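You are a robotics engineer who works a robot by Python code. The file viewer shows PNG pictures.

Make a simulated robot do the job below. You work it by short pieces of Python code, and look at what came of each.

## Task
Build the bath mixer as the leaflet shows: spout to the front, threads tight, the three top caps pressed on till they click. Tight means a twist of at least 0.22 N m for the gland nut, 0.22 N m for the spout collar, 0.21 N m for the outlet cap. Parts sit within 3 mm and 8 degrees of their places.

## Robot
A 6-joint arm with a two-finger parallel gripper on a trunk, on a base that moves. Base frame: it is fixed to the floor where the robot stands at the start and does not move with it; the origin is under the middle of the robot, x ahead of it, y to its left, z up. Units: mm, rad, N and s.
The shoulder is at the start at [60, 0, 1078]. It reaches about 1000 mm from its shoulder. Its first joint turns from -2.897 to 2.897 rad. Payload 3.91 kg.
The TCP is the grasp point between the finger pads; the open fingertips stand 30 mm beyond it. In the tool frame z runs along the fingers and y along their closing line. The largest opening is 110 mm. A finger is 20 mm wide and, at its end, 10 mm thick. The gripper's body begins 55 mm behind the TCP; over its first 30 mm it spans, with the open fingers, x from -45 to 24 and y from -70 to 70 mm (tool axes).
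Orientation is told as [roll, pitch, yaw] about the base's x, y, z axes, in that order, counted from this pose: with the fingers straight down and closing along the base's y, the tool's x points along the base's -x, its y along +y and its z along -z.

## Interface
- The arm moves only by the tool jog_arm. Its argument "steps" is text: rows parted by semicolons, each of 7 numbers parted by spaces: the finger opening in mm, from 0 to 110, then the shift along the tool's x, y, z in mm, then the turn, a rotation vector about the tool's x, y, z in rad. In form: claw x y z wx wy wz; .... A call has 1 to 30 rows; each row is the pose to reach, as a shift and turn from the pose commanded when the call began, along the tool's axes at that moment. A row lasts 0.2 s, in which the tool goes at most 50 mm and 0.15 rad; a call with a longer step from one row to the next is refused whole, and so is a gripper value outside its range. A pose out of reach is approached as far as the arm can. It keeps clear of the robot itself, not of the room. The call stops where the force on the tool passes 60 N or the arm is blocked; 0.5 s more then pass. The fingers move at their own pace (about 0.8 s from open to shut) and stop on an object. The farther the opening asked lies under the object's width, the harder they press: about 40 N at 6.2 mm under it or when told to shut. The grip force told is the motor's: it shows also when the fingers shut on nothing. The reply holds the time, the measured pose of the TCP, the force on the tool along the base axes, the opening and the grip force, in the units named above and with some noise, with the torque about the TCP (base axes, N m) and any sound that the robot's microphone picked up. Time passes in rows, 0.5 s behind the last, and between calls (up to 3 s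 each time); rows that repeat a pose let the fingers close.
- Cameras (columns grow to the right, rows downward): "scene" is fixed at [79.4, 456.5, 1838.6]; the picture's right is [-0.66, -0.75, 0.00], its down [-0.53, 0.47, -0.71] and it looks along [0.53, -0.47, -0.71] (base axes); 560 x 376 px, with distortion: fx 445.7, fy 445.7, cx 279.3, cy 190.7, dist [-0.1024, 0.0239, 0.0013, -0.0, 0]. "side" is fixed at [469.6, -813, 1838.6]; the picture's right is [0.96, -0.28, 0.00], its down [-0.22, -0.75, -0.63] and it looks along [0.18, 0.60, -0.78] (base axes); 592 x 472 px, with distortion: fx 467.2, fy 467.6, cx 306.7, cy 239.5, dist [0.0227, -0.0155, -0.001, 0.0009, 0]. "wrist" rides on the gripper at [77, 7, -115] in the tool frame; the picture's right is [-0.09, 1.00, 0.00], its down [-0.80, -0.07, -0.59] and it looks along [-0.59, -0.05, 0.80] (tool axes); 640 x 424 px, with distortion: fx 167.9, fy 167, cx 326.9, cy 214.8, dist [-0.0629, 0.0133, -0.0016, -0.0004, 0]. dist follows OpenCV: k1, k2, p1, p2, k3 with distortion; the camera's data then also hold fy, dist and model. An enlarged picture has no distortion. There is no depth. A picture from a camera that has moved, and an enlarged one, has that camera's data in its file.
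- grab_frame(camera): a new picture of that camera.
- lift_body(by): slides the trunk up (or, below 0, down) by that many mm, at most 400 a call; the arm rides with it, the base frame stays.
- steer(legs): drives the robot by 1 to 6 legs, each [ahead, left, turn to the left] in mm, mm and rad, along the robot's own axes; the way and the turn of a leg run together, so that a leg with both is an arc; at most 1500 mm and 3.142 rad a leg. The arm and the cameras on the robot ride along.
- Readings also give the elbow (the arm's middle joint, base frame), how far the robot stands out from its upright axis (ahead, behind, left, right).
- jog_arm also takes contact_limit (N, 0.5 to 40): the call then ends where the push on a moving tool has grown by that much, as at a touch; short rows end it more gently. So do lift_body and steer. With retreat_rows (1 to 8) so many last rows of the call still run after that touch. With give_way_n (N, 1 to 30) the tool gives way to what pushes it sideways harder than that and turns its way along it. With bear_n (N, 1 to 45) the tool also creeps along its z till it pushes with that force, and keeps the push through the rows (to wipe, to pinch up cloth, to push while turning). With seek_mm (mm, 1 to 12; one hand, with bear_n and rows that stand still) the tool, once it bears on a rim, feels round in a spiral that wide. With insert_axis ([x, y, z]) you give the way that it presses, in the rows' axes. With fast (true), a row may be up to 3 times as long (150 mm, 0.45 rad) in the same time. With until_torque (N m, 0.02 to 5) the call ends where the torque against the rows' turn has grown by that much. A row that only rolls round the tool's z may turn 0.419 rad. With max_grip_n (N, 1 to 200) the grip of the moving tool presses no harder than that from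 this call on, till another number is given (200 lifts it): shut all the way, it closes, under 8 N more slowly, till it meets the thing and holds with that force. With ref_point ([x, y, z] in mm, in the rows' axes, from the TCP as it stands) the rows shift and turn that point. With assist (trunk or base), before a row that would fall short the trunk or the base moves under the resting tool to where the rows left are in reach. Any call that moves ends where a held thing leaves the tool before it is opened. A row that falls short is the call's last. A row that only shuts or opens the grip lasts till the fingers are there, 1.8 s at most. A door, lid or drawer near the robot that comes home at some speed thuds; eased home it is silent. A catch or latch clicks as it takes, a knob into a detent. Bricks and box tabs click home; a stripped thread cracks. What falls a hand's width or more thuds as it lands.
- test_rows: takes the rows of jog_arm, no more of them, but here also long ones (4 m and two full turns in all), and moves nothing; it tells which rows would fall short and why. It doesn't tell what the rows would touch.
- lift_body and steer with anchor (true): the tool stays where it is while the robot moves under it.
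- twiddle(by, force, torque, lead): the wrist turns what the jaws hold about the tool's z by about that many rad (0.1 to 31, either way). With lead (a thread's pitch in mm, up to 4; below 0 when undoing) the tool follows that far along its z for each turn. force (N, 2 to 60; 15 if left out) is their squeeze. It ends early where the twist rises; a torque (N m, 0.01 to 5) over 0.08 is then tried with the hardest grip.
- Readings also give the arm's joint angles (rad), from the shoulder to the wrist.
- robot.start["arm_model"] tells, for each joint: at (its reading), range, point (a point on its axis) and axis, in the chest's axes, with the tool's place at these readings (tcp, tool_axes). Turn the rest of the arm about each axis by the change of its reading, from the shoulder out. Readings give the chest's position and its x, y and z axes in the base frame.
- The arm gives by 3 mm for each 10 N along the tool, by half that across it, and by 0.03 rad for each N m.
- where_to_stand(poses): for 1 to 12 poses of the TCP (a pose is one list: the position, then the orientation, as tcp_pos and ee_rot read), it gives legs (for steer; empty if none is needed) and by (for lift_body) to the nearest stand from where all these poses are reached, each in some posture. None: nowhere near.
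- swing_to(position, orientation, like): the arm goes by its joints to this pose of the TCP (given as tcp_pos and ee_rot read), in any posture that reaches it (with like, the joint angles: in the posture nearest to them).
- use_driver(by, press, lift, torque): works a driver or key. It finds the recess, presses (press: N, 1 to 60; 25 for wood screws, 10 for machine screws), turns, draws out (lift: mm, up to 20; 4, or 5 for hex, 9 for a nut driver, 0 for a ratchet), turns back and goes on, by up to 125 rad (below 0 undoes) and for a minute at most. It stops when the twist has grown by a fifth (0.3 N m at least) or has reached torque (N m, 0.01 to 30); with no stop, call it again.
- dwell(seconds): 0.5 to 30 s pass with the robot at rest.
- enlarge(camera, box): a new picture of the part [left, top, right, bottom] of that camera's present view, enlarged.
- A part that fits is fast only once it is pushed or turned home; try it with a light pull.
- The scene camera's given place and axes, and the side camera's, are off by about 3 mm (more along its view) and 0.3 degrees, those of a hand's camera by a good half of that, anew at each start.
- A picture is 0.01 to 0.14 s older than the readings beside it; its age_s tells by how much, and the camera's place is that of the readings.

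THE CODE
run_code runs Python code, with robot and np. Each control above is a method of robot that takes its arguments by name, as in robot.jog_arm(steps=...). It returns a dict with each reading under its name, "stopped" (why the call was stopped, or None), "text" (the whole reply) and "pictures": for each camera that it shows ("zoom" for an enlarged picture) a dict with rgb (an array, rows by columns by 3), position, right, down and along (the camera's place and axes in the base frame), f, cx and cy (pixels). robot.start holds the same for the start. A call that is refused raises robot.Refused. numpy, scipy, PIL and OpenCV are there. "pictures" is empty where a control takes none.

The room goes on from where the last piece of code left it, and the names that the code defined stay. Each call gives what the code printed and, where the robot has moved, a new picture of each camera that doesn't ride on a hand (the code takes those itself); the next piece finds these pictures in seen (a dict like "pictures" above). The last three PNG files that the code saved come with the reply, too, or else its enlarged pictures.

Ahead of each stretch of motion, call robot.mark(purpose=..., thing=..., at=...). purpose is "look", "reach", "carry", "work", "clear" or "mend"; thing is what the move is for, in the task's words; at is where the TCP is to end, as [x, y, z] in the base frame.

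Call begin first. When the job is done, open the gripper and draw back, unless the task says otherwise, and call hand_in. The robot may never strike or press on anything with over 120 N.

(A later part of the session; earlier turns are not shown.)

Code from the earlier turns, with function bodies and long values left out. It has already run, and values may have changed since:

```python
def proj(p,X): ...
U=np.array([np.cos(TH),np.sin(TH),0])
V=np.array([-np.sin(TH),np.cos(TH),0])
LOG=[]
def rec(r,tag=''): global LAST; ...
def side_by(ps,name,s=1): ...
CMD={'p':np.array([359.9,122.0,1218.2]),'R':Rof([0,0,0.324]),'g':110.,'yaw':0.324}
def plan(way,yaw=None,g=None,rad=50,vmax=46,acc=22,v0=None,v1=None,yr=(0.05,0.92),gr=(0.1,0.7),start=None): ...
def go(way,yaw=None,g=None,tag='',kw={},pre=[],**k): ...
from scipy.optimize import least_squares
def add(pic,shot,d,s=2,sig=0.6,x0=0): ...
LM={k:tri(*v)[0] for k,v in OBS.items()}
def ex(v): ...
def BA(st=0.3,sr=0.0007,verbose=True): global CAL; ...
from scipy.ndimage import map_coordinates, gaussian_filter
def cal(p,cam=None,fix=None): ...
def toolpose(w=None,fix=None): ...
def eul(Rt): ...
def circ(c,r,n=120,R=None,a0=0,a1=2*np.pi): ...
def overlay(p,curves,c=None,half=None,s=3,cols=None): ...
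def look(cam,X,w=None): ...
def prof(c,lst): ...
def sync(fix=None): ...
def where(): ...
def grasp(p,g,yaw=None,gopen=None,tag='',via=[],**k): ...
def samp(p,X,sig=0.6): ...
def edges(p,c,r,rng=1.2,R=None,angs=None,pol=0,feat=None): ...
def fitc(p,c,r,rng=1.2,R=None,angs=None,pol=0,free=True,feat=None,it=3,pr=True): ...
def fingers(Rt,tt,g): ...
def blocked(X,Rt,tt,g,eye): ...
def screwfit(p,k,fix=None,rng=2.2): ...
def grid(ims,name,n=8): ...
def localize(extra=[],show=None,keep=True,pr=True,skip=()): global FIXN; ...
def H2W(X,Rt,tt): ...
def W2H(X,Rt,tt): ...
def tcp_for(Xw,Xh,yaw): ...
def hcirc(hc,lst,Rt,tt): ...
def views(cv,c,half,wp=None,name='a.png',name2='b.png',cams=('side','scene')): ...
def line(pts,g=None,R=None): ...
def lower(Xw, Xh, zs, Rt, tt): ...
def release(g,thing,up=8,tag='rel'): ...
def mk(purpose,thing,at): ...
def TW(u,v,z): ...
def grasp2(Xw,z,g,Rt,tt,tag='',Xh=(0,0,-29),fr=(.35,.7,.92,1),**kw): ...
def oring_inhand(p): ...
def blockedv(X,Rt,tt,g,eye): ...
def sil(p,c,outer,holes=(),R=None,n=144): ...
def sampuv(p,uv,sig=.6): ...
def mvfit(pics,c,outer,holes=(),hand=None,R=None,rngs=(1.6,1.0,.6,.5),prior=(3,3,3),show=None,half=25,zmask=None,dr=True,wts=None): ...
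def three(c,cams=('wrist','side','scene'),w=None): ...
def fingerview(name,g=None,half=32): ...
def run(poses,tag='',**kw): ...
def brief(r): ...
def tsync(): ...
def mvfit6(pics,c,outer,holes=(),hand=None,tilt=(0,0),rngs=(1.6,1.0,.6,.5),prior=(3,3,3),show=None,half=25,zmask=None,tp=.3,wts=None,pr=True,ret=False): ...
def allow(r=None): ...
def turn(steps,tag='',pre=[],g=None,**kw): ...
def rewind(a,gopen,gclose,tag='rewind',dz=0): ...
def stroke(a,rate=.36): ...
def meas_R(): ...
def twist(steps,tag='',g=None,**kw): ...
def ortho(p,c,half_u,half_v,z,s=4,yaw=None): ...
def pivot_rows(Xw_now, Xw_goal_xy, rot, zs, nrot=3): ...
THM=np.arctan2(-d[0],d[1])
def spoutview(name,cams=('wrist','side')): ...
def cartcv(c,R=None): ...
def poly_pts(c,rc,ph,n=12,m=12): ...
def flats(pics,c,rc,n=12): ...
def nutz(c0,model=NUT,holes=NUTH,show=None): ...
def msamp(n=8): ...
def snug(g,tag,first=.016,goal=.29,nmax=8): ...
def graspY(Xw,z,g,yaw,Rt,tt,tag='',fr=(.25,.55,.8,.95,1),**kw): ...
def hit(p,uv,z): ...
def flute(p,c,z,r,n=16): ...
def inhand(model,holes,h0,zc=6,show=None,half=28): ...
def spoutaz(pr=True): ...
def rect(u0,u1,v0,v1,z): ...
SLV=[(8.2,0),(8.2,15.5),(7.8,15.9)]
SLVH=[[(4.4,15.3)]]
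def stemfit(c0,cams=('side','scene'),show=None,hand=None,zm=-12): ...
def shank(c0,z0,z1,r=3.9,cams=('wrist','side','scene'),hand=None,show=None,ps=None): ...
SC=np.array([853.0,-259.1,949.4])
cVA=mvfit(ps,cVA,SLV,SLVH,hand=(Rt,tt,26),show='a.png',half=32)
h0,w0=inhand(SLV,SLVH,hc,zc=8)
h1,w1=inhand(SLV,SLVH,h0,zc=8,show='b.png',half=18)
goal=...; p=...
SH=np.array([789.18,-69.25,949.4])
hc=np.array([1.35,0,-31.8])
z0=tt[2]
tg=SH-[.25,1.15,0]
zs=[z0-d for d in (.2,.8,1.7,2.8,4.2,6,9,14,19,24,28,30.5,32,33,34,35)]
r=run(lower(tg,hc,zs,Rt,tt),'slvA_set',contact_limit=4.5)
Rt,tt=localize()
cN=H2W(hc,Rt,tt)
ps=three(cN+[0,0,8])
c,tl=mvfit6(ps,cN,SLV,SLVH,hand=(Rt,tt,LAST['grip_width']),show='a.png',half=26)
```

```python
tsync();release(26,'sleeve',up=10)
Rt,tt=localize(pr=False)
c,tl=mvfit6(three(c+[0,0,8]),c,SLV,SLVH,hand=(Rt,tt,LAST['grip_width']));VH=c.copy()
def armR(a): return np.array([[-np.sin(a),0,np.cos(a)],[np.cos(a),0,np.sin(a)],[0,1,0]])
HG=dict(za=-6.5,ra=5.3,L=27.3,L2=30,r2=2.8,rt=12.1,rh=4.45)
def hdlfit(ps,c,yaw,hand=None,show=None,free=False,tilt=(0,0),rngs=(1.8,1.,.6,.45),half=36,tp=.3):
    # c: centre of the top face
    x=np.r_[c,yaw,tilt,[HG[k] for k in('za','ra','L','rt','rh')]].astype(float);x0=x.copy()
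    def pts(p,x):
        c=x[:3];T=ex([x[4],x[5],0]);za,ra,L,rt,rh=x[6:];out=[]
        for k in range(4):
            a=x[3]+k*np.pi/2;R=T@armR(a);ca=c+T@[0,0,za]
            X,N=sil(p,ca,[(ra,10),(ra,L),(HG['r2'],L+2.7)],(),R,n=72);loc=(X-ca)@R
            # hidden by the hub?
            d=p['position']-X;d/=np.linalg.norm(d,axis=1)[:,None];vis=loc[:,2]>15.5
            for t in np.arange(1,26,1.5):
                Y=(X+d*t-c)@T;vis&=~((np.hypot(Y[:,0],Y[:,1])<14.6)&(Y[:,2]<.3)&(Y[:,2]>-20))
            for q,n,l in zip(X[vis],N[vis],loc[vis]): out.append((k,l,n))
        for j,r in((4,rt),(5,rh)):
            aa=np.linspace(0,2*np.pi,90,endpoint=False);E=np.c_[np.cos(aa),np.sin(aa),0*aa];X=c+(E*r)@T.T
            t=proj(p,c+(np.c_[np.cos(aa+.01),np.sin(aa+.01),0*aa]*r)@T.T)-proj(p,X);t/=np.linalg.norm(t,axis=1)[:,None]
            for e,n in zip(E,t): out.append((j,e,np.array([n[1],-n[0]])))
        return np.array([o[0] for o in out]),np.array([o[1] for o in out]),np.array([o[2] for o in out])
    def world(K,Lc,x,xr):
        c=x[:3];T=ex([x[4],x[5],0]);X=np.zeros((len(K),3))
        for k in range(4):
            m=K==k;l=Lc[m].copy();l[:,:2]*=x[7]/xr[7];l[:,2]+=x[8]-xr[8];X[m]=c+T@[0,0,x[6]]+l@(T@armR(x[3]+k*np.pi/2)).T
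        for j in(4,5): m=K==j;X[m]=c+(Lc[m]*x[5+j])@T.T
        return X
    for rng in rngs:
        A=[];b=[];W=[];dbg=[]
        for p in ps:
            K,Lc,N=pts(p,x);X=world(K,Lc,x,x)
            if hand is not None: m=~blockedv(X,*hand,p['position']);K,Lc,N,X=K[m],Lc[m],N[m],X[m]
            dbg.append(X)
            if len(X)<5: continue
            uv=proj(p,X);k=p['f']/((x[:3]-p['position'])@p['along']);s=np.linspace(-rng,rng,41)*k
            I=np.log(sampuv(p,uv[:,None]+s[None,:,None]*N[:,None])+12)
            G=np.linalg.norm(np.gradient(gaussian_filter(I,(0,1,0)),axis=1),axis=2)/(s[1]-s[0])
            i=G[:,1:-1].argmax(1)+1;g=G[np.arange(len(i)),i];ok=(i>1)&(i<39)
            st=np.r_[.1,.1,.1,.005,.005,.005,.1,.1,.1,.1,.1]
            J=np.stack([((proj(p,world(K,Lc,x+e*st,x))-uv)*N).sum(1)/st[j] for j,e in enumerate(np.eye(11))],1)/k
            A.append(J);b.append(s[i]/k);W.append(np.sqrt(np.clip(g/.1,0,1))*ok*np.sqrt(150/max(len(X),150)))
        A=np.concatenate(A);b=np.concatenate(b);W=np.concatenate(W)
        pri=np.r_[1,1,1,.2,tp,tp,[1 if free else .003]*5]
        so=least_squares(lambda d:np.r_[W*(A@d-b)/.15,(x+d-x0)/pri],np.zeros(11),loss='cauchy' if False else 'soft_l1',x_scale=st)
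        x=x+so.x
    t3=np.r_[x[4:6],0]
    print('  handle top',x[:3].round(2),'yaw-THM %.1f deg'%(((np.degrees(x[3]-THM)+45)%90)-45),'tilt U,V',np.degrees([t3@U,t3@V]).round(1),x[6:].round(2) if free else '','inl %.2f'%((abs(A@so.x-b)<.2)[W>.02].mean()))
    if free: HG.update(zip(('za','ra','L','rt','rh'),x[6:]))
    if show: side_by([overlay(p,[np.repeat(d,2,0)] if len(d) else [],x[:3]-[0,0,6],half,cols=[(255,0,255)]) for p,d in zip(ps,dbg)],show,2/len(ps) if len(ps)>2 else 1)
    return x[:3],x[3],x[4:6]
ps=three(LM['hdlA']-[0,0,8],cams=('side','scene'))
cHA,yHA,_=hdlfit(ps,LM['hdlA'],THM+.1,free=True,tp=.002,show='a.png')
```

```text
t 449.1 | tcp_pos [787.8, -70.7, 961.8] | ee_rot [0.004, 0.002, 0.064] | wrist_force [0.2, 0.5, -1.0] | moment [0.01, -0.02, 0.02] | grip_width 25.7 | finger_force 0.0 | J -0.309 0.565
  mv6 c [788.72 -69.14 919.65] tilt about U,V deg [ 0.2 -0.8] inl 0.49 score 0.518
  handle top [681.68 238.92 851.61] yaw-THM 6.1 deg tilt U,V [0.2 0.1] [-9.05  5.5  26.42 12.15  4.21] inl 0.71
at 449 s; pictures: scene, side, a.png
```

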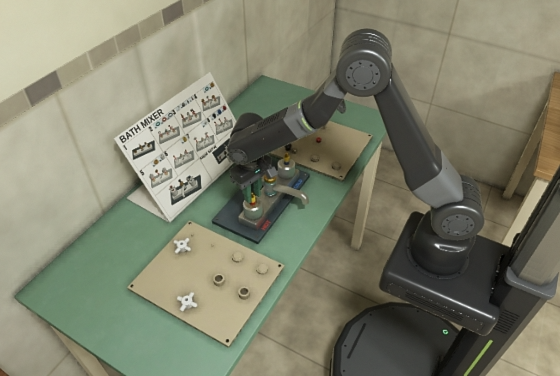

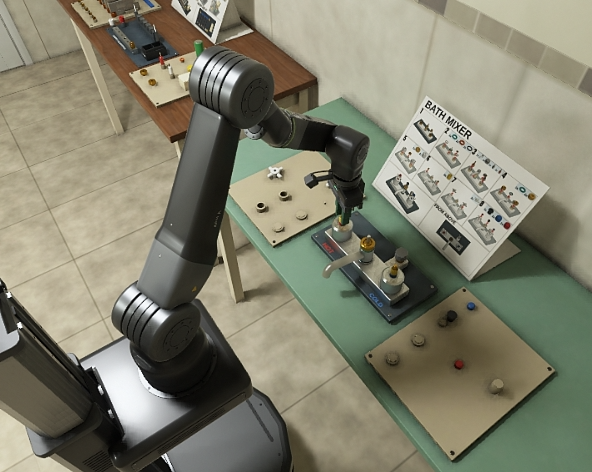

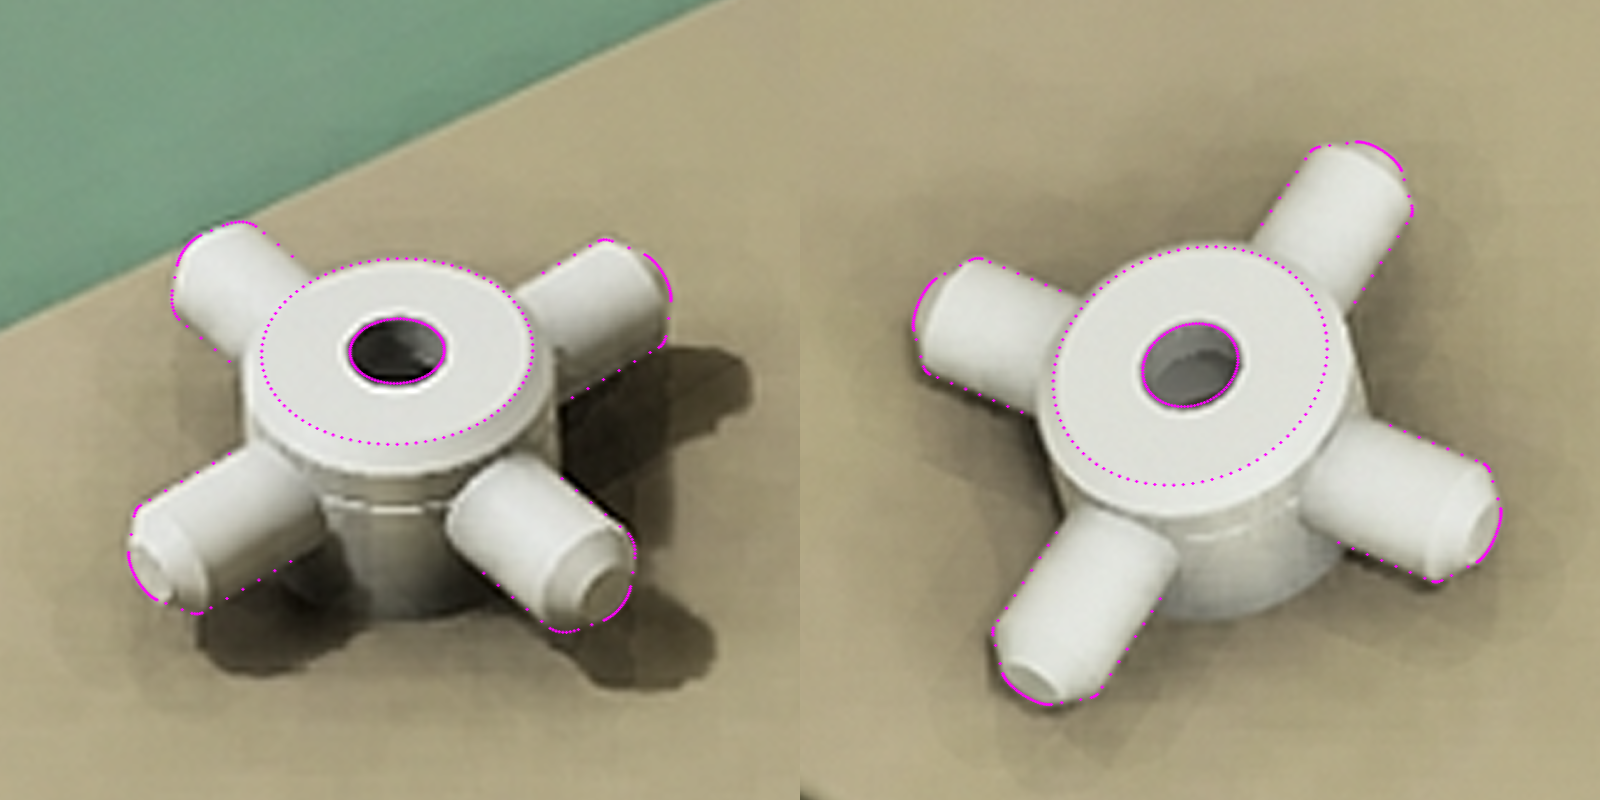

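```python
CMD['R']=meas_R();CMD['yaw']=eul(CMD['R'])[2];tsync();print(eul(CMD['R']))
p=CMD['p'].copy();goal=np.array([cHA[0],cHA[1],888.])
mk('reach','handle',[cHA[0],cHA[1],863.5])
r=go([p+[0,0,40],[goal[0],goal[1],965],goal],yaw=yHA-np.pi/4,g=50,rad=[18,60],gr=(.15,.7),yr=(.12,.9),v1=14,tag='hov_hdlA')
Rt,tt=localize()
ps=three(cHA-[0,0,8])
cHA,yHA,_=hdlfit(ps,cHA,yHA,hand=(Rt,tt,50),free=True,tp=.002,show='a.png',half=40)
print(W2H(cHA,Rt,tt),yHA-np.pi/4,eul(Rt))
```

```text
[0.   0.   0.06]
rows 12
t 451.8 | tcp_pos [679.7, 239.0, 887.7] | ee_rot [-0.003, -0.006, -0.35] | wrist_force [0.3, -0.8, -0.1] | moment [-0.02, 0.0, -0.06] | grip_width 50.6 | finger_force 0.2 | J -0.791 1.466
loc ['L4'] res [-0. -0.] fix [-0.14  0.04 -0.08  0.22 -0.07  0.27]
true TCP [680.2  238.1  886.97] eul [  -3.    -7.8 -349.2] err vs cmd [-1.48 -0.82 -1.03]
  handle top [681.61 238.84 851.64] yaw-THM 6.1 deg tilt U,V [-0.  0.] [-9.05  5.49 26.41 12.11  4.39] inl 0.65
[  0.8    1.29 -35.33] -0.35193649816851363 [-0.   -0.01 -0.35]
at 452 s; pictures: scene, side, a.png
```

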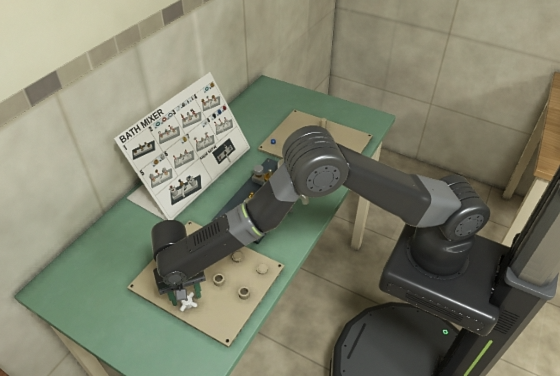

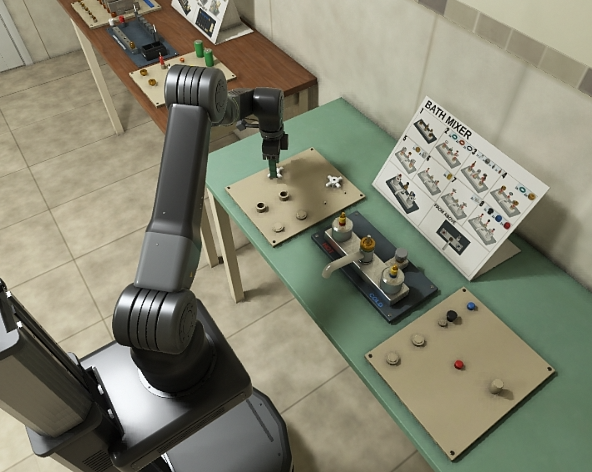

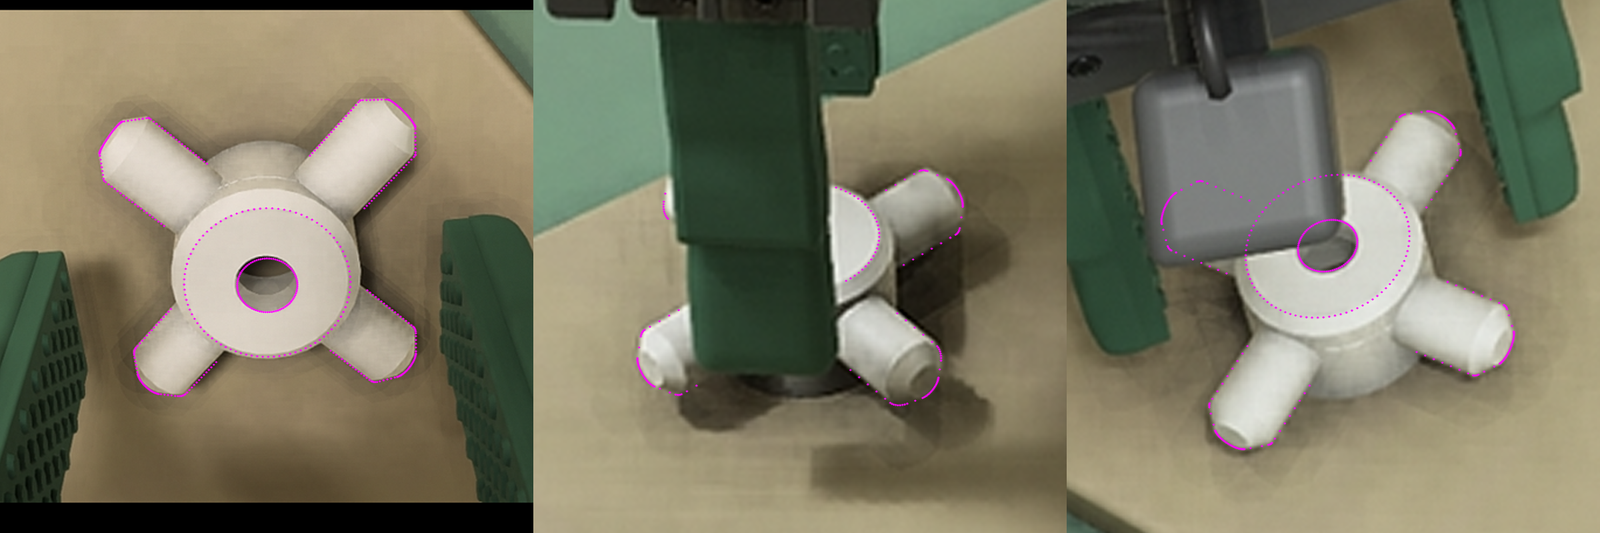

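```python
r=graspY(cHA-[.3,.15,0],863.6,31.5,yHA-np.pi/4,Rt,tt,'grasp_hdlA')
Rt,tt=localize()
ps=three(cHA-[0,0,8])
c,y,tl=hdlfit(ps,cHA,yHA,hand=(Rt,tt,LAST['grip_width']),show='a.png',half=36)
hc=W2H(c,Rt,tt);print(hc,np.degrees(y-eul(Rt)[2]))
```

```text
t 453.6 | tcp_pos [681.8, 240.0, 863.5] | ee_rot [0.006, -0.002, -0.349] | wrist_force [0.6, 0.8, -0.2] | moment [0.0, -0.01, 0.0] | grip_width 34.2 | finger_force 11.4 | J -0.787 1.461
loc ['L4'] res [ 0.1 -0. ] fix [ 0.45  0.33 -0.72  0.26  1.9   0.24]
true TCP [681.94 239.36 863.51] eul [   6.5   -1.9 -349. ] err vs cmd [ 0.62  0.66 -0.09]
  handle top [681.96 239.53 851.64] yaw-THM 6.1 deg tilt U,V [-0.2 -0. ]  inl 0.65
[ -0.06   0.1  -11.87] 44.876947363642785
at 454 s; pictures: scene, side, a.png
```

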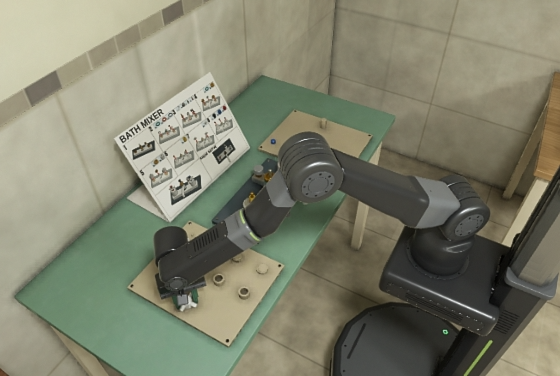

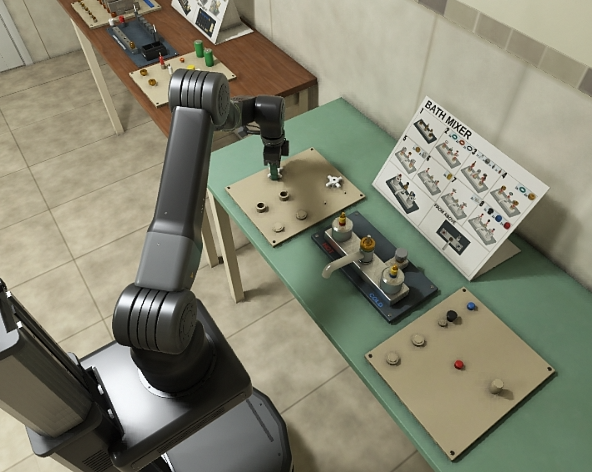

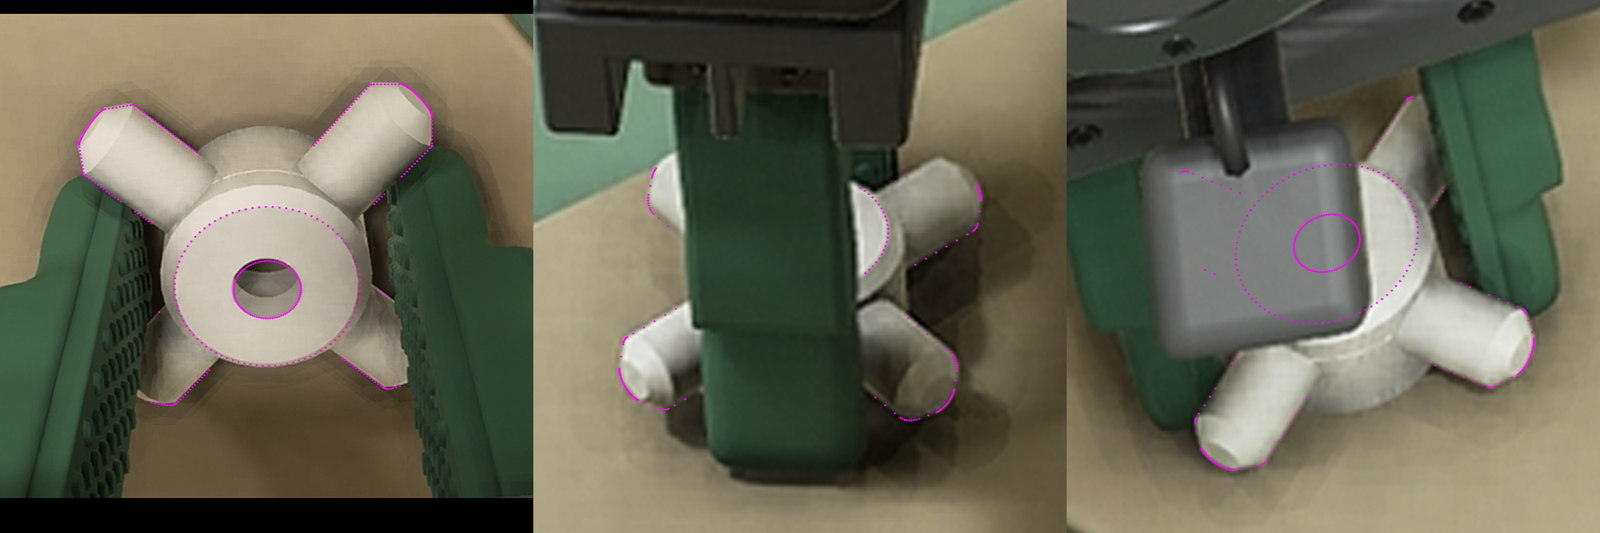

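```python
def hdl_inhand(h0,dy):
    Rt,tt=toolpose(fix=CAL['shot'].get(len(LOG)-1));c0=H2W(h0,Rt,tt)
    c,y,tl=hdlfit(three(c0-[0,0,8],cams=('wrist',)),c0,eul(Rt)[2]+dy,hand=(Rt,tt,LAST['grip_width']))
    h=W2H(c,Rt,tt);print('  in hand',h.round(2),np.degrees(y-eul(Rt)[2]).round(1));return h
dy=y-eul(Rt)[2];h0=hdl_inhand(hc,dy)
CMD['R']=meas_R();tsync();p=CMD['p'].copy()
yw=THM-dy
mk('carry','handle',tcp_for([SH[0],SH[1],939.3],hc,yw))
r=run(line([p+[0,0,2.5],p+[0,0,7],p+[0,0,11],p+[0,0,12]]),'hdlA_lift')
h1=hdl_inhand(h0,dy)
if np.linalg.norm(h1-h0)<.6 and not r['stopped']:
    p=CMD['p'].copy()
    goal=tcp_for([SH[0],SH[1],959.5],hc,yw);print(goal)
    r=go([p+[0,0,45],[765,0,1000],[goal[0],goal[1],1002],goal],yaw=yw,rad=[40,35,15],v0=14,v1=7,tag='hdlA_hot')
    Rt,tt=localize()
    cN=H2W(hc,Rt,tt);print(cN,cN-SH)
    if not r['stopped']:
        ps=three(cN-[0,0,8])
        c,y,tl=hdlfit(ps,cN,THM,hand=(Rt,tt,LAST['grip_width']),show='a.png',half=40)
        print(W2H(c,Rt,tt));h2=hdl_inhand(h1,dy)
```

```text
handle top [681.84 239.47 851.53] yaw-THM 6.2 deg tilt U,V [-0. -0.]  inl 0.92
  in hand [ -0.15  -0.   -11.98] 45.0
t 454.8 | tcp_pos [681.2, 240.1, 875.9] | ee_rot [0.006, 0.002, -0.348] | wrist_force [0.2, -0.8, -0.1] | moment [-0.02, 0.0, -0.01] | grip_width 34.2 | finger_force 14.6 | J -0.785 1.457
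  handle top [680.46 240.9  864.92] yaw-THM 6.1 deg tilt U,V [0.  0.3]  inl 0.92
  in hand [ -0.08   0.04 -12.05] 44.9
[789.19 -69.36 971.37]
rows 14
t 457.9 | tcp_pos [791.4, -69.0, 971.7] | ee_rot [-0.002, 0.009, -0.459] | wrist_force [1.2, -0.1, -0.4] | moment [-0.02, 0.02, 0.0] | grip_width 33.9 | finger_force 14.6 | J -0.305 1.084
loc ['scrHF', 'scrHB', 'L3', 'R1'] res [ 0.3 -0.5 -1.1  0.6  0.4 -0.1  0.3  0.2] fix [ 0.32  0.22 -0.02 -0.09  3.07 -0.02]
true TCP [790.34 -69.58 970.76] eul [  -3.3    8.6 -459.1] err vs cmd [ 1.14 -0.22 -0.61]
[790.22 -69.46 958.89] [ 1.04 -0.21  9.49]
  handle top [790.08 -69.37 958.79] yaw-THM -0.2 deg tilt U,V [-0.3  0.7]  inl 0.74
[ -0.22   0.11 -11.98]
  handle top [790.1  -69.41 958.95] yaw-THM -0.2 deg tilt U,V [0.  0.9]  inl 0.90
  in hand [ -0.19   0.08 -11.82] 44.9
at 458 s; pictures: scene, side, a.png
```

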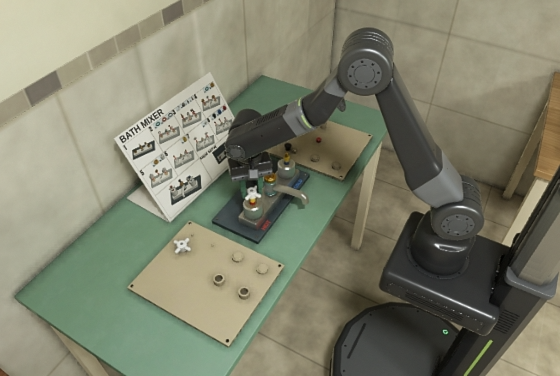

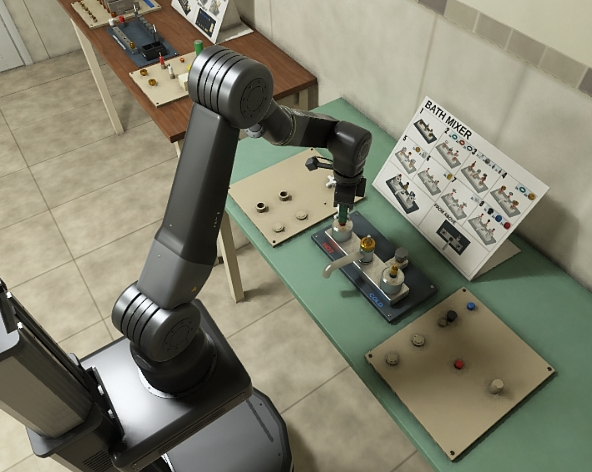

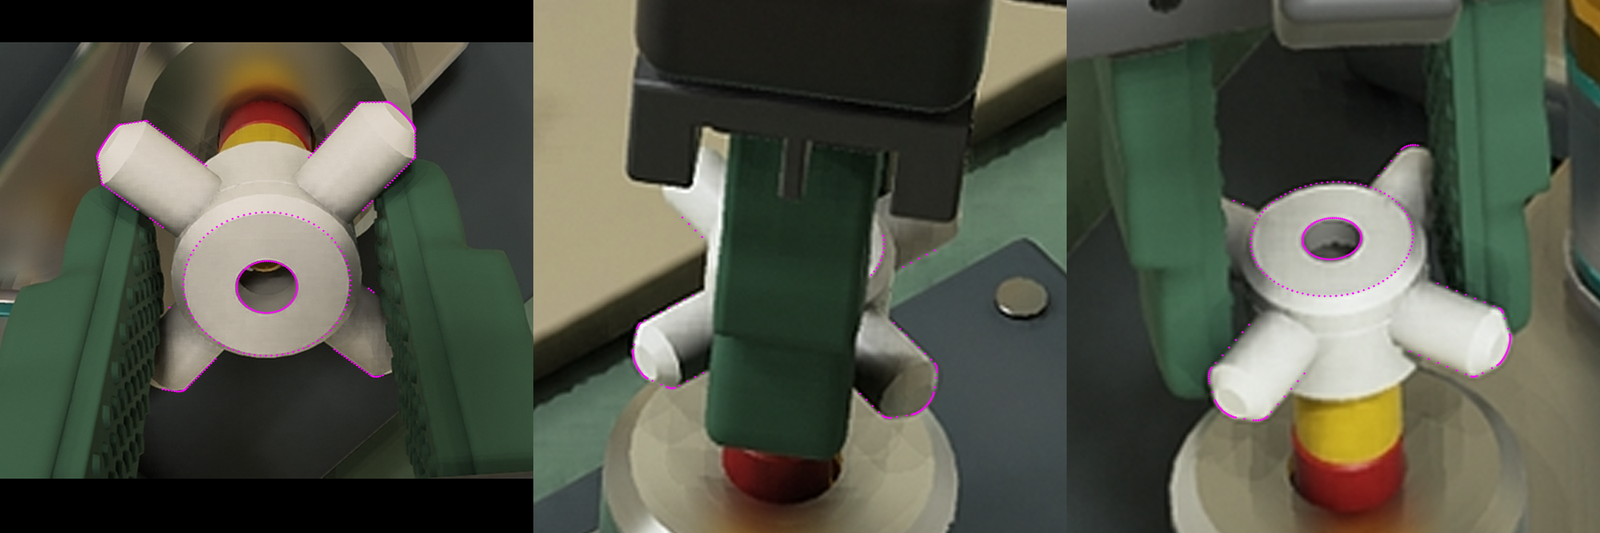

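```python
tsync();z0=tt[2];p=CMD['p'].copy()
d=np.array([-.75,-.25,0])
zs=[.8,2,3.2,4.4,5.6,7,9,12,15,17.5,19,20.2,21.2,22.2,23.2]
r=run(line([p+d-[0,0,z] for z in zs]),'hdlA_set',contact_limit=6)
Rt,tt=localize()
cN=H2W(hc,Rt,tt);print(cN)
ps=three(cN-[0,0,8])
c,y,tl=hdlfit(ps,cN,THM,hand=(Rt,tt,LAST['grip_width']),show='a.png',half=40)
print(W2H(c,Rt,tt))
```

```text
t 461.1 | tcp_pos [789.4, -69.2, 953.9] | ee_rot [-0.002, 0.009, -0.459] | wrist_force [0.3, 0.3, 0.5] | moment [0.03, 0.04, 0.02] | grip_width 33.9 | finger_force 14.5 | J -0.305 1.084
   >> stopped in row 13: the force on the tool changed by as much as was asked; the commanded pose now lies on the row's line, as far along as the tool got
loc ['scrHF', 'scrHB', 'L3', 'R1'] res [ 0.4 -0.9 -1.4  0.8  0.2  0.   0.6  0.3] fix [ 0.39 -0.39 -0.86  0.02  1.72  0.41]
true TCP [789.45 -69.98 953.6 ] eul [  -3.4    9.  -459.2] err vs cmd [-0.13 -0.15  4.03]
[789.33 -69.86 941.73]
  handle top [789.16 -69.85 941.4 ] yaw-THM -0.5 deg tilt U,V [-0.7  0.9]  inl 0.65
[ -0.21   0.03 -12.2 ]
at 461 s; pictures: scene, side, a.png
```

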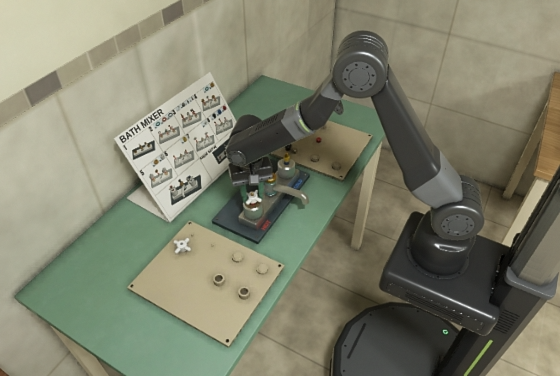

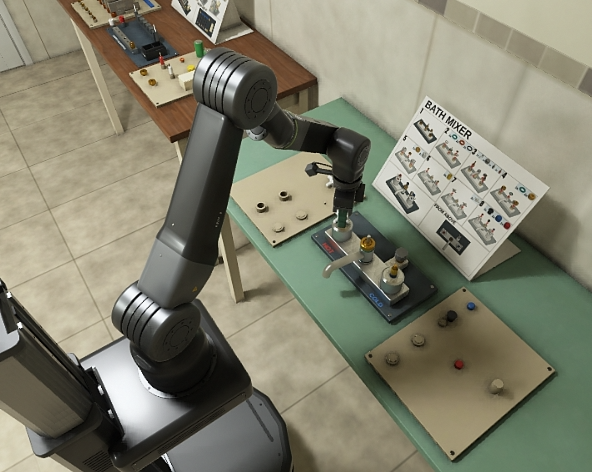

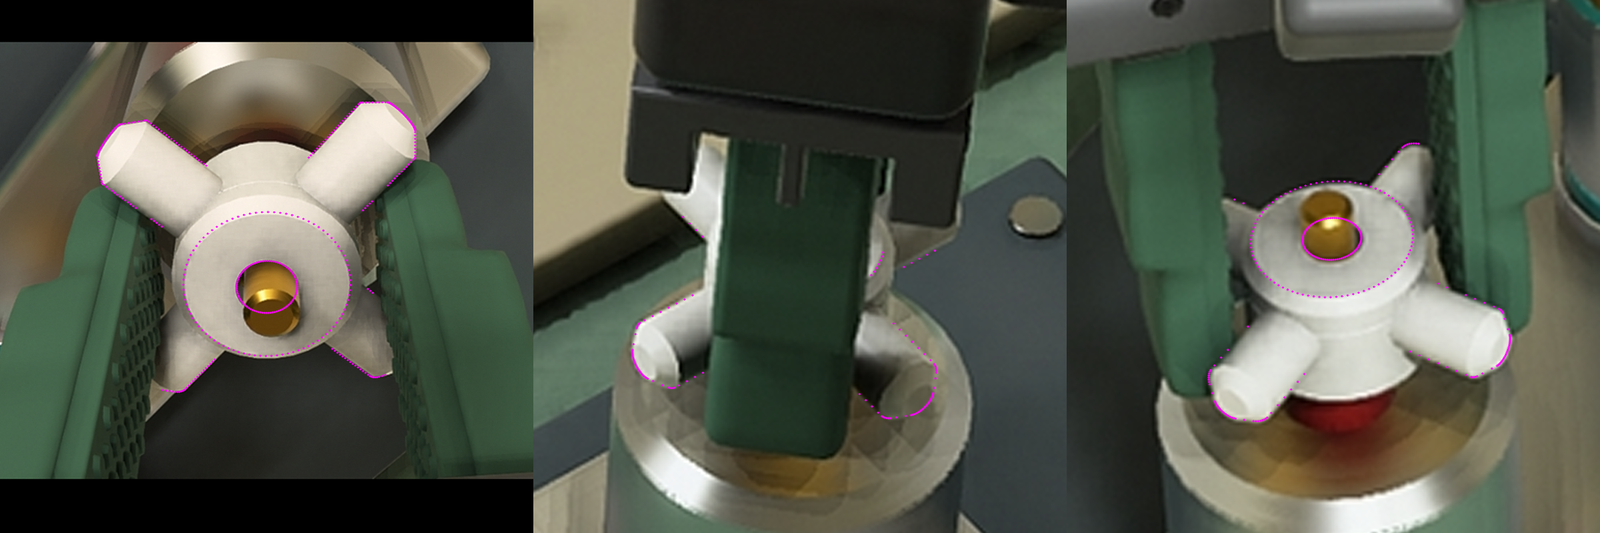

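```python
tsync();release(50,'handle',up=10)
Rt,tt=localize(pr=False)
ps=three(c-[0,0,8])
c,y,tl=hdlfit(ps,c,THM,hand=(Rt,tt,LAST['grip_width']),show='a.png',half=40);TOPH=c.copy()
ps=three(LM['hdlB']-[0,0,8],cams=('scene',))
cHB,yHB,_=hdlfit(ps,LM['hdlB'],THM-.02,tp=.002,show='b.png')
```

```text
t 462.3 | tcp_pos [788.3, -70.1, 964.7] | ee_rot [-0.002, 0.009, -0.459] | wrist_force [-0.5, 0.1, -0.2] | moment [0.0, 0.03, 0.02] | grip_width 49.8 | finger_force 0.0 | J -0.307 1.084
  handle top [789.01 -69.79 941.48] yaw-THM -0.2 deg tilt U,V [-0.3 -0. ]  inl 0.72
  handle top [843.42 148.64 851.61] yaw-THM -0.9 deg tilt U,V [0.  0.1]  inl 0.73
at 462 s; pictures: scene, side, a.png, b.png
```

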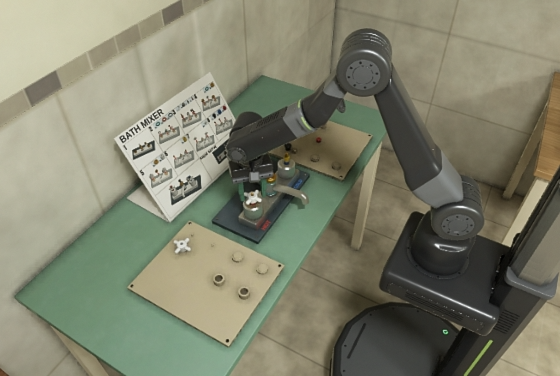

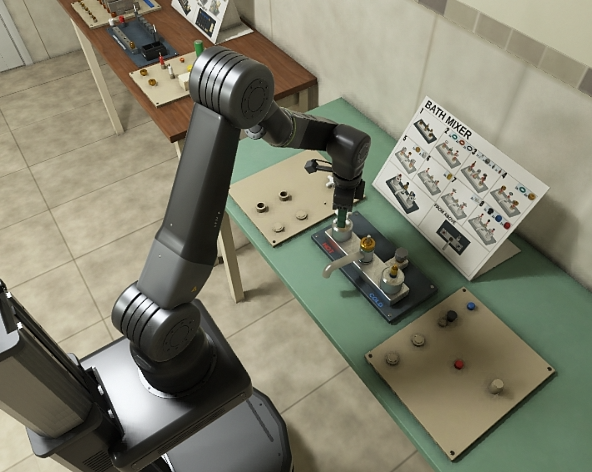

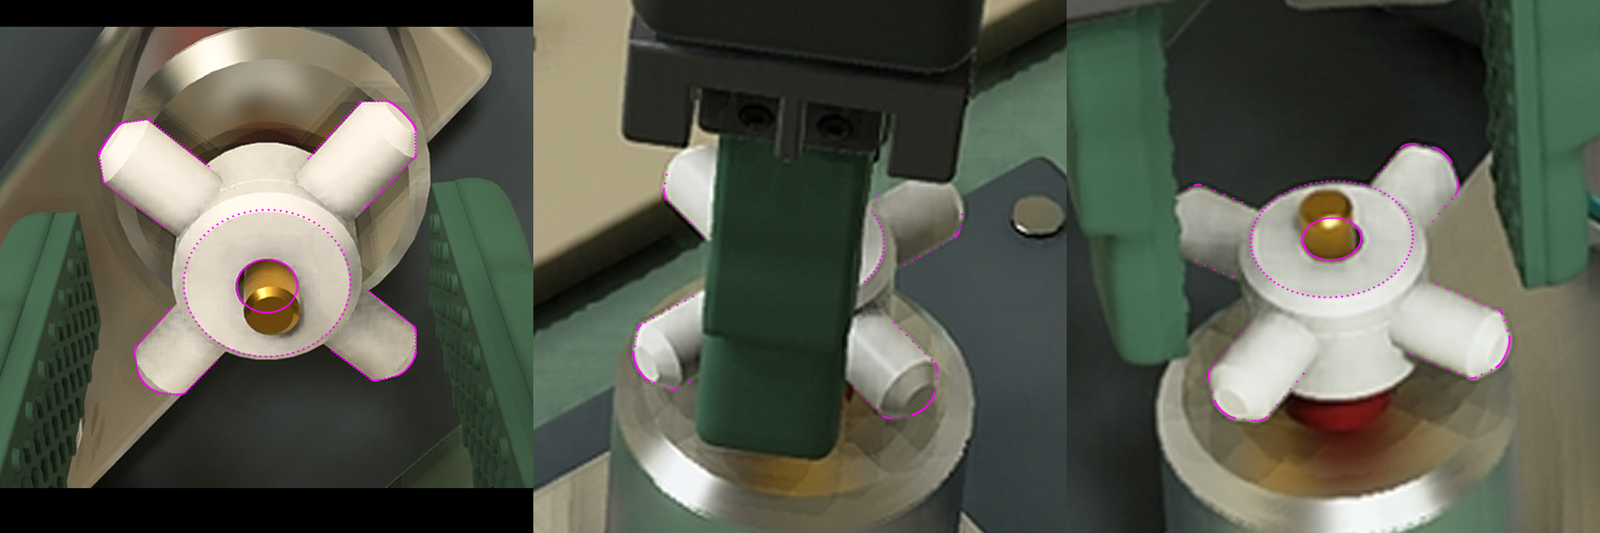

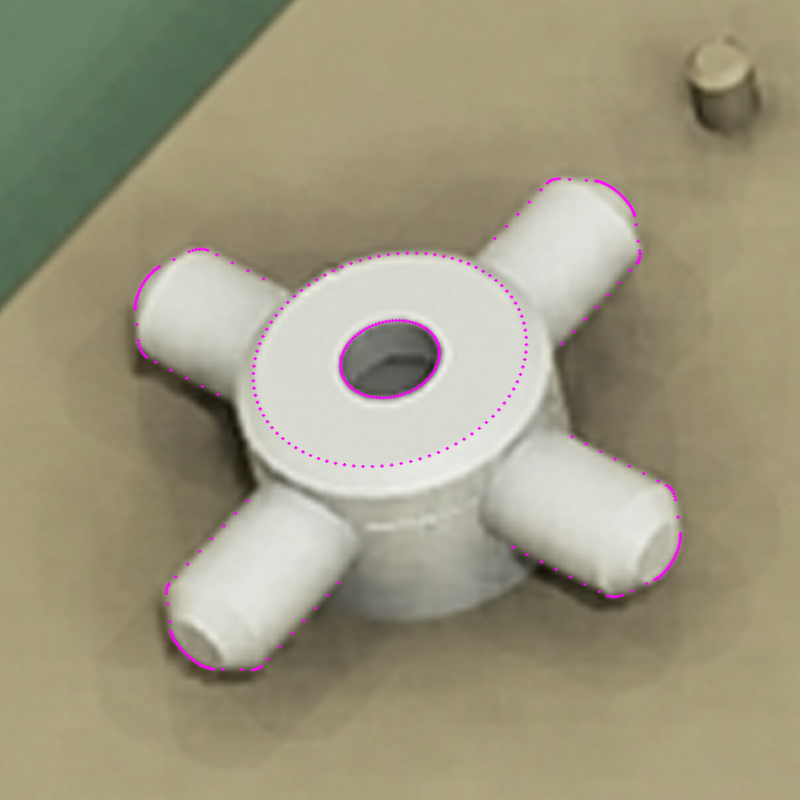

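```python
CMD['R']=meas_R();CMD['yaw']=eul(CMD['R'])[2];tsync();print(eul(CMD['R']))
p=CMD['p'].copy();goal=np.array([cHB[0],cHB[1],888.])
mk('reach','handle',[cHB[0],cHB[1],863.5])
r=go([p+[0,0,38],[goal[0],goal[1],970],goal],yaw=yHB-np.pi/4,g=50,rad=[16,60],yr=(.12,.9),v1=14,tag='hov_hdlB')
Rt,tt=localize()
ps=three(cHB-[0,0,8])
cHB,yHB,_=hdlfit(ps,cHB,yHB,hand=(Rt,tt,50),tp=.002,show='a.png',half=40)
print(W2H(cHB,Rt,tt),yHB-np.pi/4,eul(Rt))
```

```text
[-0.    0.01 -0.46]
rows 10
t 464.6 | tcp_pos [842.5, 149.8, 886.9] | ee_rot [0.004, -0.003, -0.467] | wrist_force [0.3, 0.1, 0.1] | moment [-0.01, -0.02, 0.0] | grip_width 49.8 | finger_force 0.0 | J -0.517 1.309
  rej scrCF [5.19 0.48 0.07]
  rej R1 [4.14 0.51 0.84]
loc ['L2', 'scrHF'] res [-0.   0.   0.1 -0.1] fix [ 0.28  0.18 -0.7   0.1   0.49  0.98]
true TCP [843.22 150.35 887.34] eul [   1.5   -4.3 -467.8] err vs cmd [-0.2   1.7  -0.66]
  handle top [843.54 148.89 851.43] yaw-THM -0.9 deg tilt U,V [ 0.2 -0.2]  inl 0.64
[  0.79  -1.21 -35.92] -0.4726134336583301 [ 0.   -0.   -0.47]
at 465 s; pictures: scene, side, a.png
```

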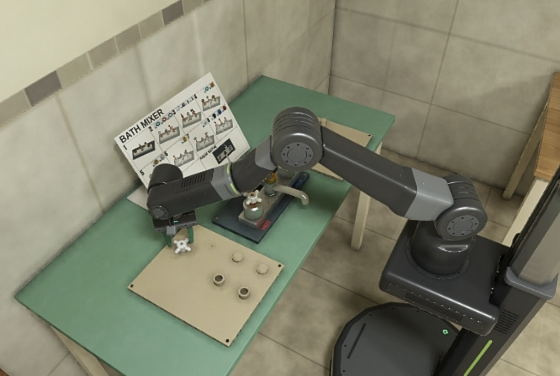

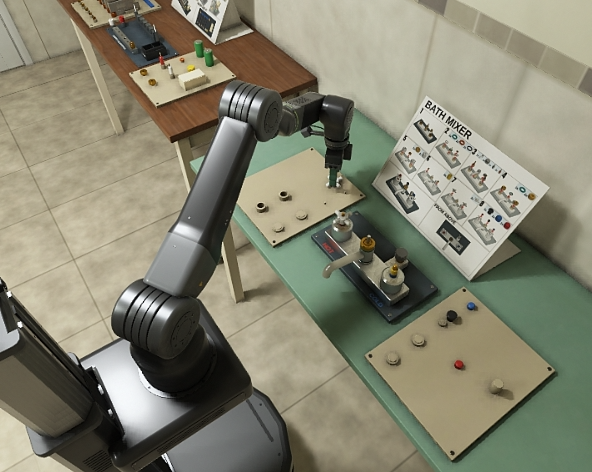

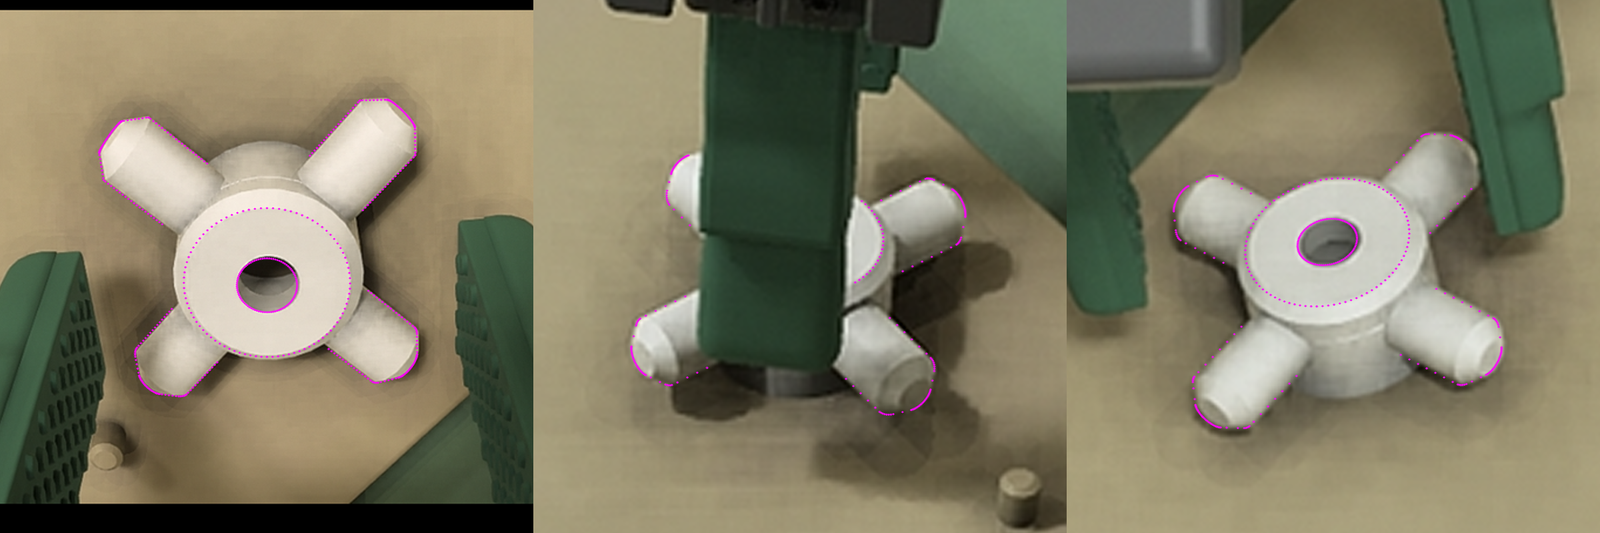

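```python
r=graspY(cHB+[-.3,1.0,0],863.6,31.2,yHB-np.pi/4,Rt,tt,'grasp_hdlB')
Rt,tt=localize()
ps=three(cHB-[0,0,8])
c,y,tl=hdlfit(ps,cHB,yHB,hand=(Rt,tt,LAST['grip_width']))
hc=W2H(c,Rt,tt);dy=y-eul(Rt)[2];print(hc,np.degrees(dy))
if 33.3<r['grip_width']<35 and abs(hc[2]+12)<1.5:
    CMD['R']=meas_R();tsync();p=CMD['p'].copy();yw=THM-dy
    mk('carry','handle',tcp_for([SC[0],SC[1],941.5],hc,yw))
    goal=tcp_for([SC[0],SC[1],960.],hc,yw);print(goal)
    r=go([p+[0,0,70],[850,-30,1004],[goal[0],goal[1],1006],goal],yaw=yw,rad=[45,50,18],v0=8,v1=7,tag='hdlB_cold')
    Rt,tt=localize()
    cN=H2W(hc,Rt,tt);print(cN,cN-SC)
    if not r['stopped']:
        ps=three(cN-[0,0,8])
        c,y,tl=hdlfit(ps,cN,THM,hand=(Rt,tt,LAST['grip_width']),show='a.png',half=40)
        print(W2H(c,Rt,tt));h2=hdl_inhand(hc,dy)
```

```text
t 466.9 | tcp_pos [842.3, 150.1, 863.4] | ee_rot [0.0, -0.003, -0.476] | wrist_force [1.2, -0.4, 0.3] | moment [0.01, -0.02, 0.0] | grip_width 33.9 | finger_force 15.3 | J -0.517 1.319
  rej scrCF [4.93 0.5  0.06]
loc ['L2', 'scrHF', 'R1'] res [ 0.   0.   0.2 -0.1 -0.1  0.2] fix [ 1.29  0.74 -0.29 -1.49 -0.04 -0.2 ]
true TCP [842.73 149.04 863.38] eul [  -1.3   -4.4 -476.6] err vs cmd [-0.51 -0.86 -0.22]
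  handle top [842.65 148.94 851.64] yaw-THM -1.1 deg tilt U,V [-0.2 -0.6]  inl 0.77
[ -0.08  -0.11 -11.74] 44.94669009875267
[ 853.12 -259.04  971.74]
rows 17
t 471.2 | tcp_pos [854.1, -259.6, 970.8] | ee_rot [-0.002, 0.008, -0.46] | wrist_force [0.9, 0.1, 0.7] | moment [0.01, -0.01, 0.02] | grip_width 34.1 | finger_force 15.3 | J 0.073 0.707
loc ['scrCF', 'R1', 'scrHB', 'R4'] res [ 0.4 -0.1 -1.1 -0.5  0.1  0.2  1.   0.5] fix [ 0.16  0.52  0.34  1.27  1.52 -0.6 ]
true TCP [ 853.8  -259.72  970.76] eul [  -3.3    8.2 -459.6] err vs cmd [ 0.68 -0.68 -0.98]
[ 853.57 -259.78  959.02] [ 0.57 -0.68  9.62]
  handle top [ 853.48 -259.63  959.26] yaw-THM -0.1 deg tilt U,V [ 0.2 -0.1]  inl 0.74
[ -0.23  -0.02 -11.51]
  handle top [ 853.46 -259.65  959.4 ] yaw-THM -0.2 deg tilt U,V [ 0.4 -0. ]  inl 0.87
  in hand [ -0.25  -0.05 -11.36] 44.9
at 471 s; pictures: scene, side, a.png
```

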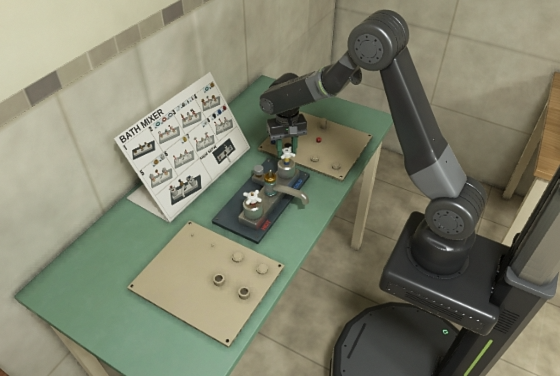

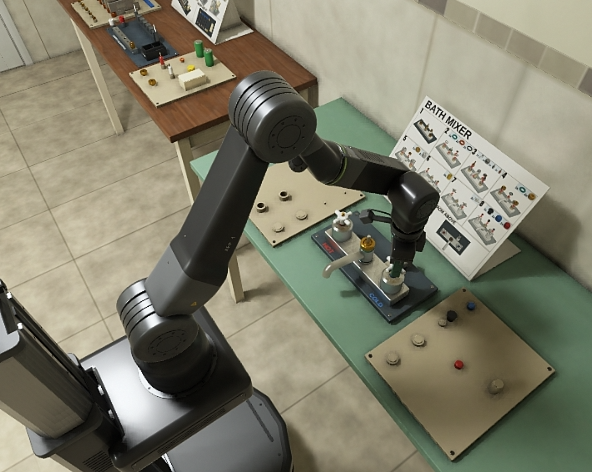

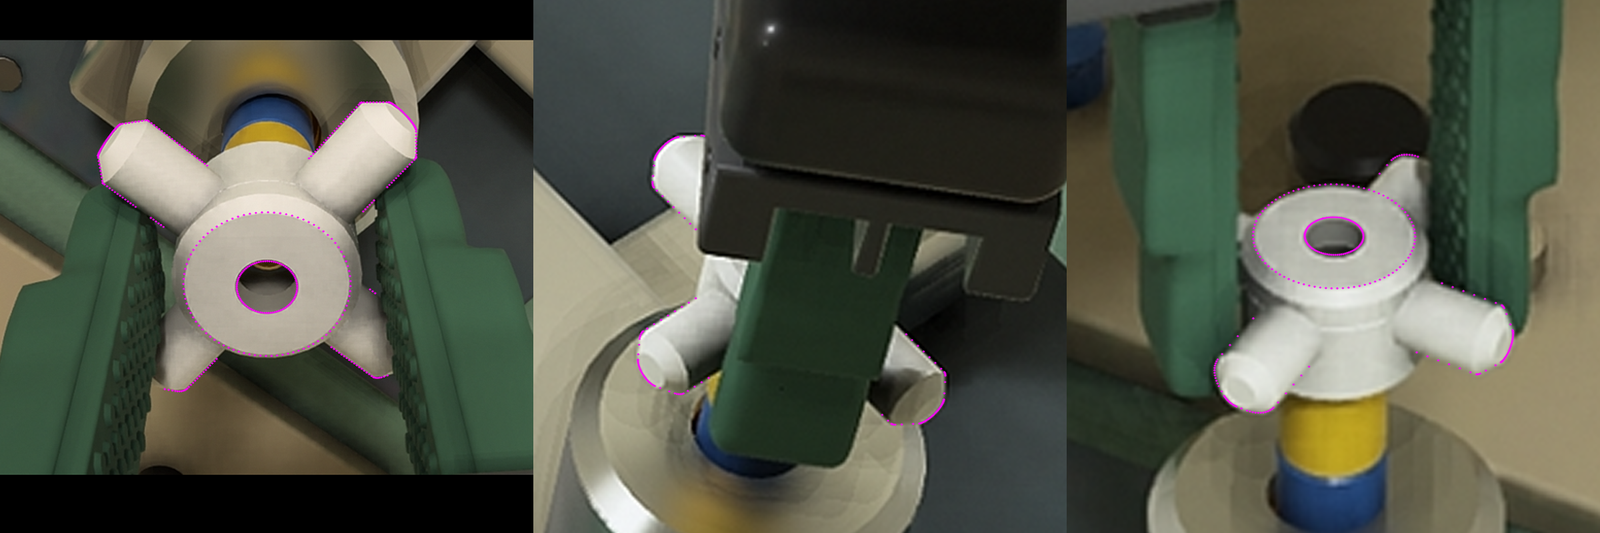

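```python
tsync();p=CMD['p'].copy();hc=np.array([-.23,-.03,-11.5])
d=np.array([-.55,.12,0])
zs=[.8,2,3.2,4.4,5.6,7,9,12,15,17.2,18.5,19.6,20.6,21.6,22.6]
r=run(line([p+d-[0,0,z] for z in zs]),'hdlB_set',contact_limit=6)
Rt,tt=localize()
cN=H2W(hc,Rt,tt);print(cN)
ps=three(cN-[0,0,8])
c,y,tl=hdlfit(ps,cN,THM,hand=(Rt,tt,LAST['grip_width']),show='a.png',half=40)
if c[2]<942.3:
    tsync();release(50,'handle',up=10)
    Rt,tt=localize(pr=False)
    ps=three(c-[0,0,8])
    c,y,tl=hdlfit(ps,c,THM,hand=(Rt,tt,LAST['grip_width']),show='a.png',half=40);TOPC=c.copy()
    out=[]
    for k in ('capR','capB','knob'):
        out.append(np.concatenate([overlay(q,[],LM[k]-[0,0,7],20) for q in three(LM[k]-[0,0,7],cams=('side','scene'))],0))
    side_by(out,'b.png',.6)
```

```text
t 474.9 | tcp_pos [853.5, -258.3, 953.4] | ee_rot [-0.002, 0.008, -0.46] | wrist_force [0.6, 0.2, 0.2] | moment [0.01, -0.01, -0.02] | grip_width 34.1 | finger_force 15.1 | J 0.073 0.707
   >> stopped in row 15: the force on the tool changed by as much as was asked; the commanded pose now lies on the row's line, as far along as the tool got
loc ['scrCF', 'R1', 'scrHB', 'R4'] res [ 0.2  0.7 -1.3 -1.4 -0.1  0.2  1.6  0.3] fix [ 0.18 -1.4  -0.13  0.73 -0.33 -0.44]
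true TCP [ 852.95 -259.14  953.05] eul [  -3.5    8.7 -459.6] err vs cmd [-0.3   0.46  4.89]
[ 852.62 -259.06  941.55]
  handle top [ 852.41 -259.02  941.69] yaw-THM -0.1 deg tilt U,V [ 0.3 -0.3]  inl 0.67
t 476.4 | tcp_pos [853.0, -257.9, 963.2] | ee_rot [-0.004, 0.008, -0.46] | wrist_force [1.2, -0.2, 0.0] | moment [0.01, 0.0, 0.03] | grip_width 50.0 | finger_force 0.0 | J 0.072 0.709
  handle top [ 853.35 -258.84  941.53] yaw-THM -0.0 deg tilt U,V [-0.1 -0.4]  inl 0.71
at 476 s; pictures: scene, side, a.png, b.png
```

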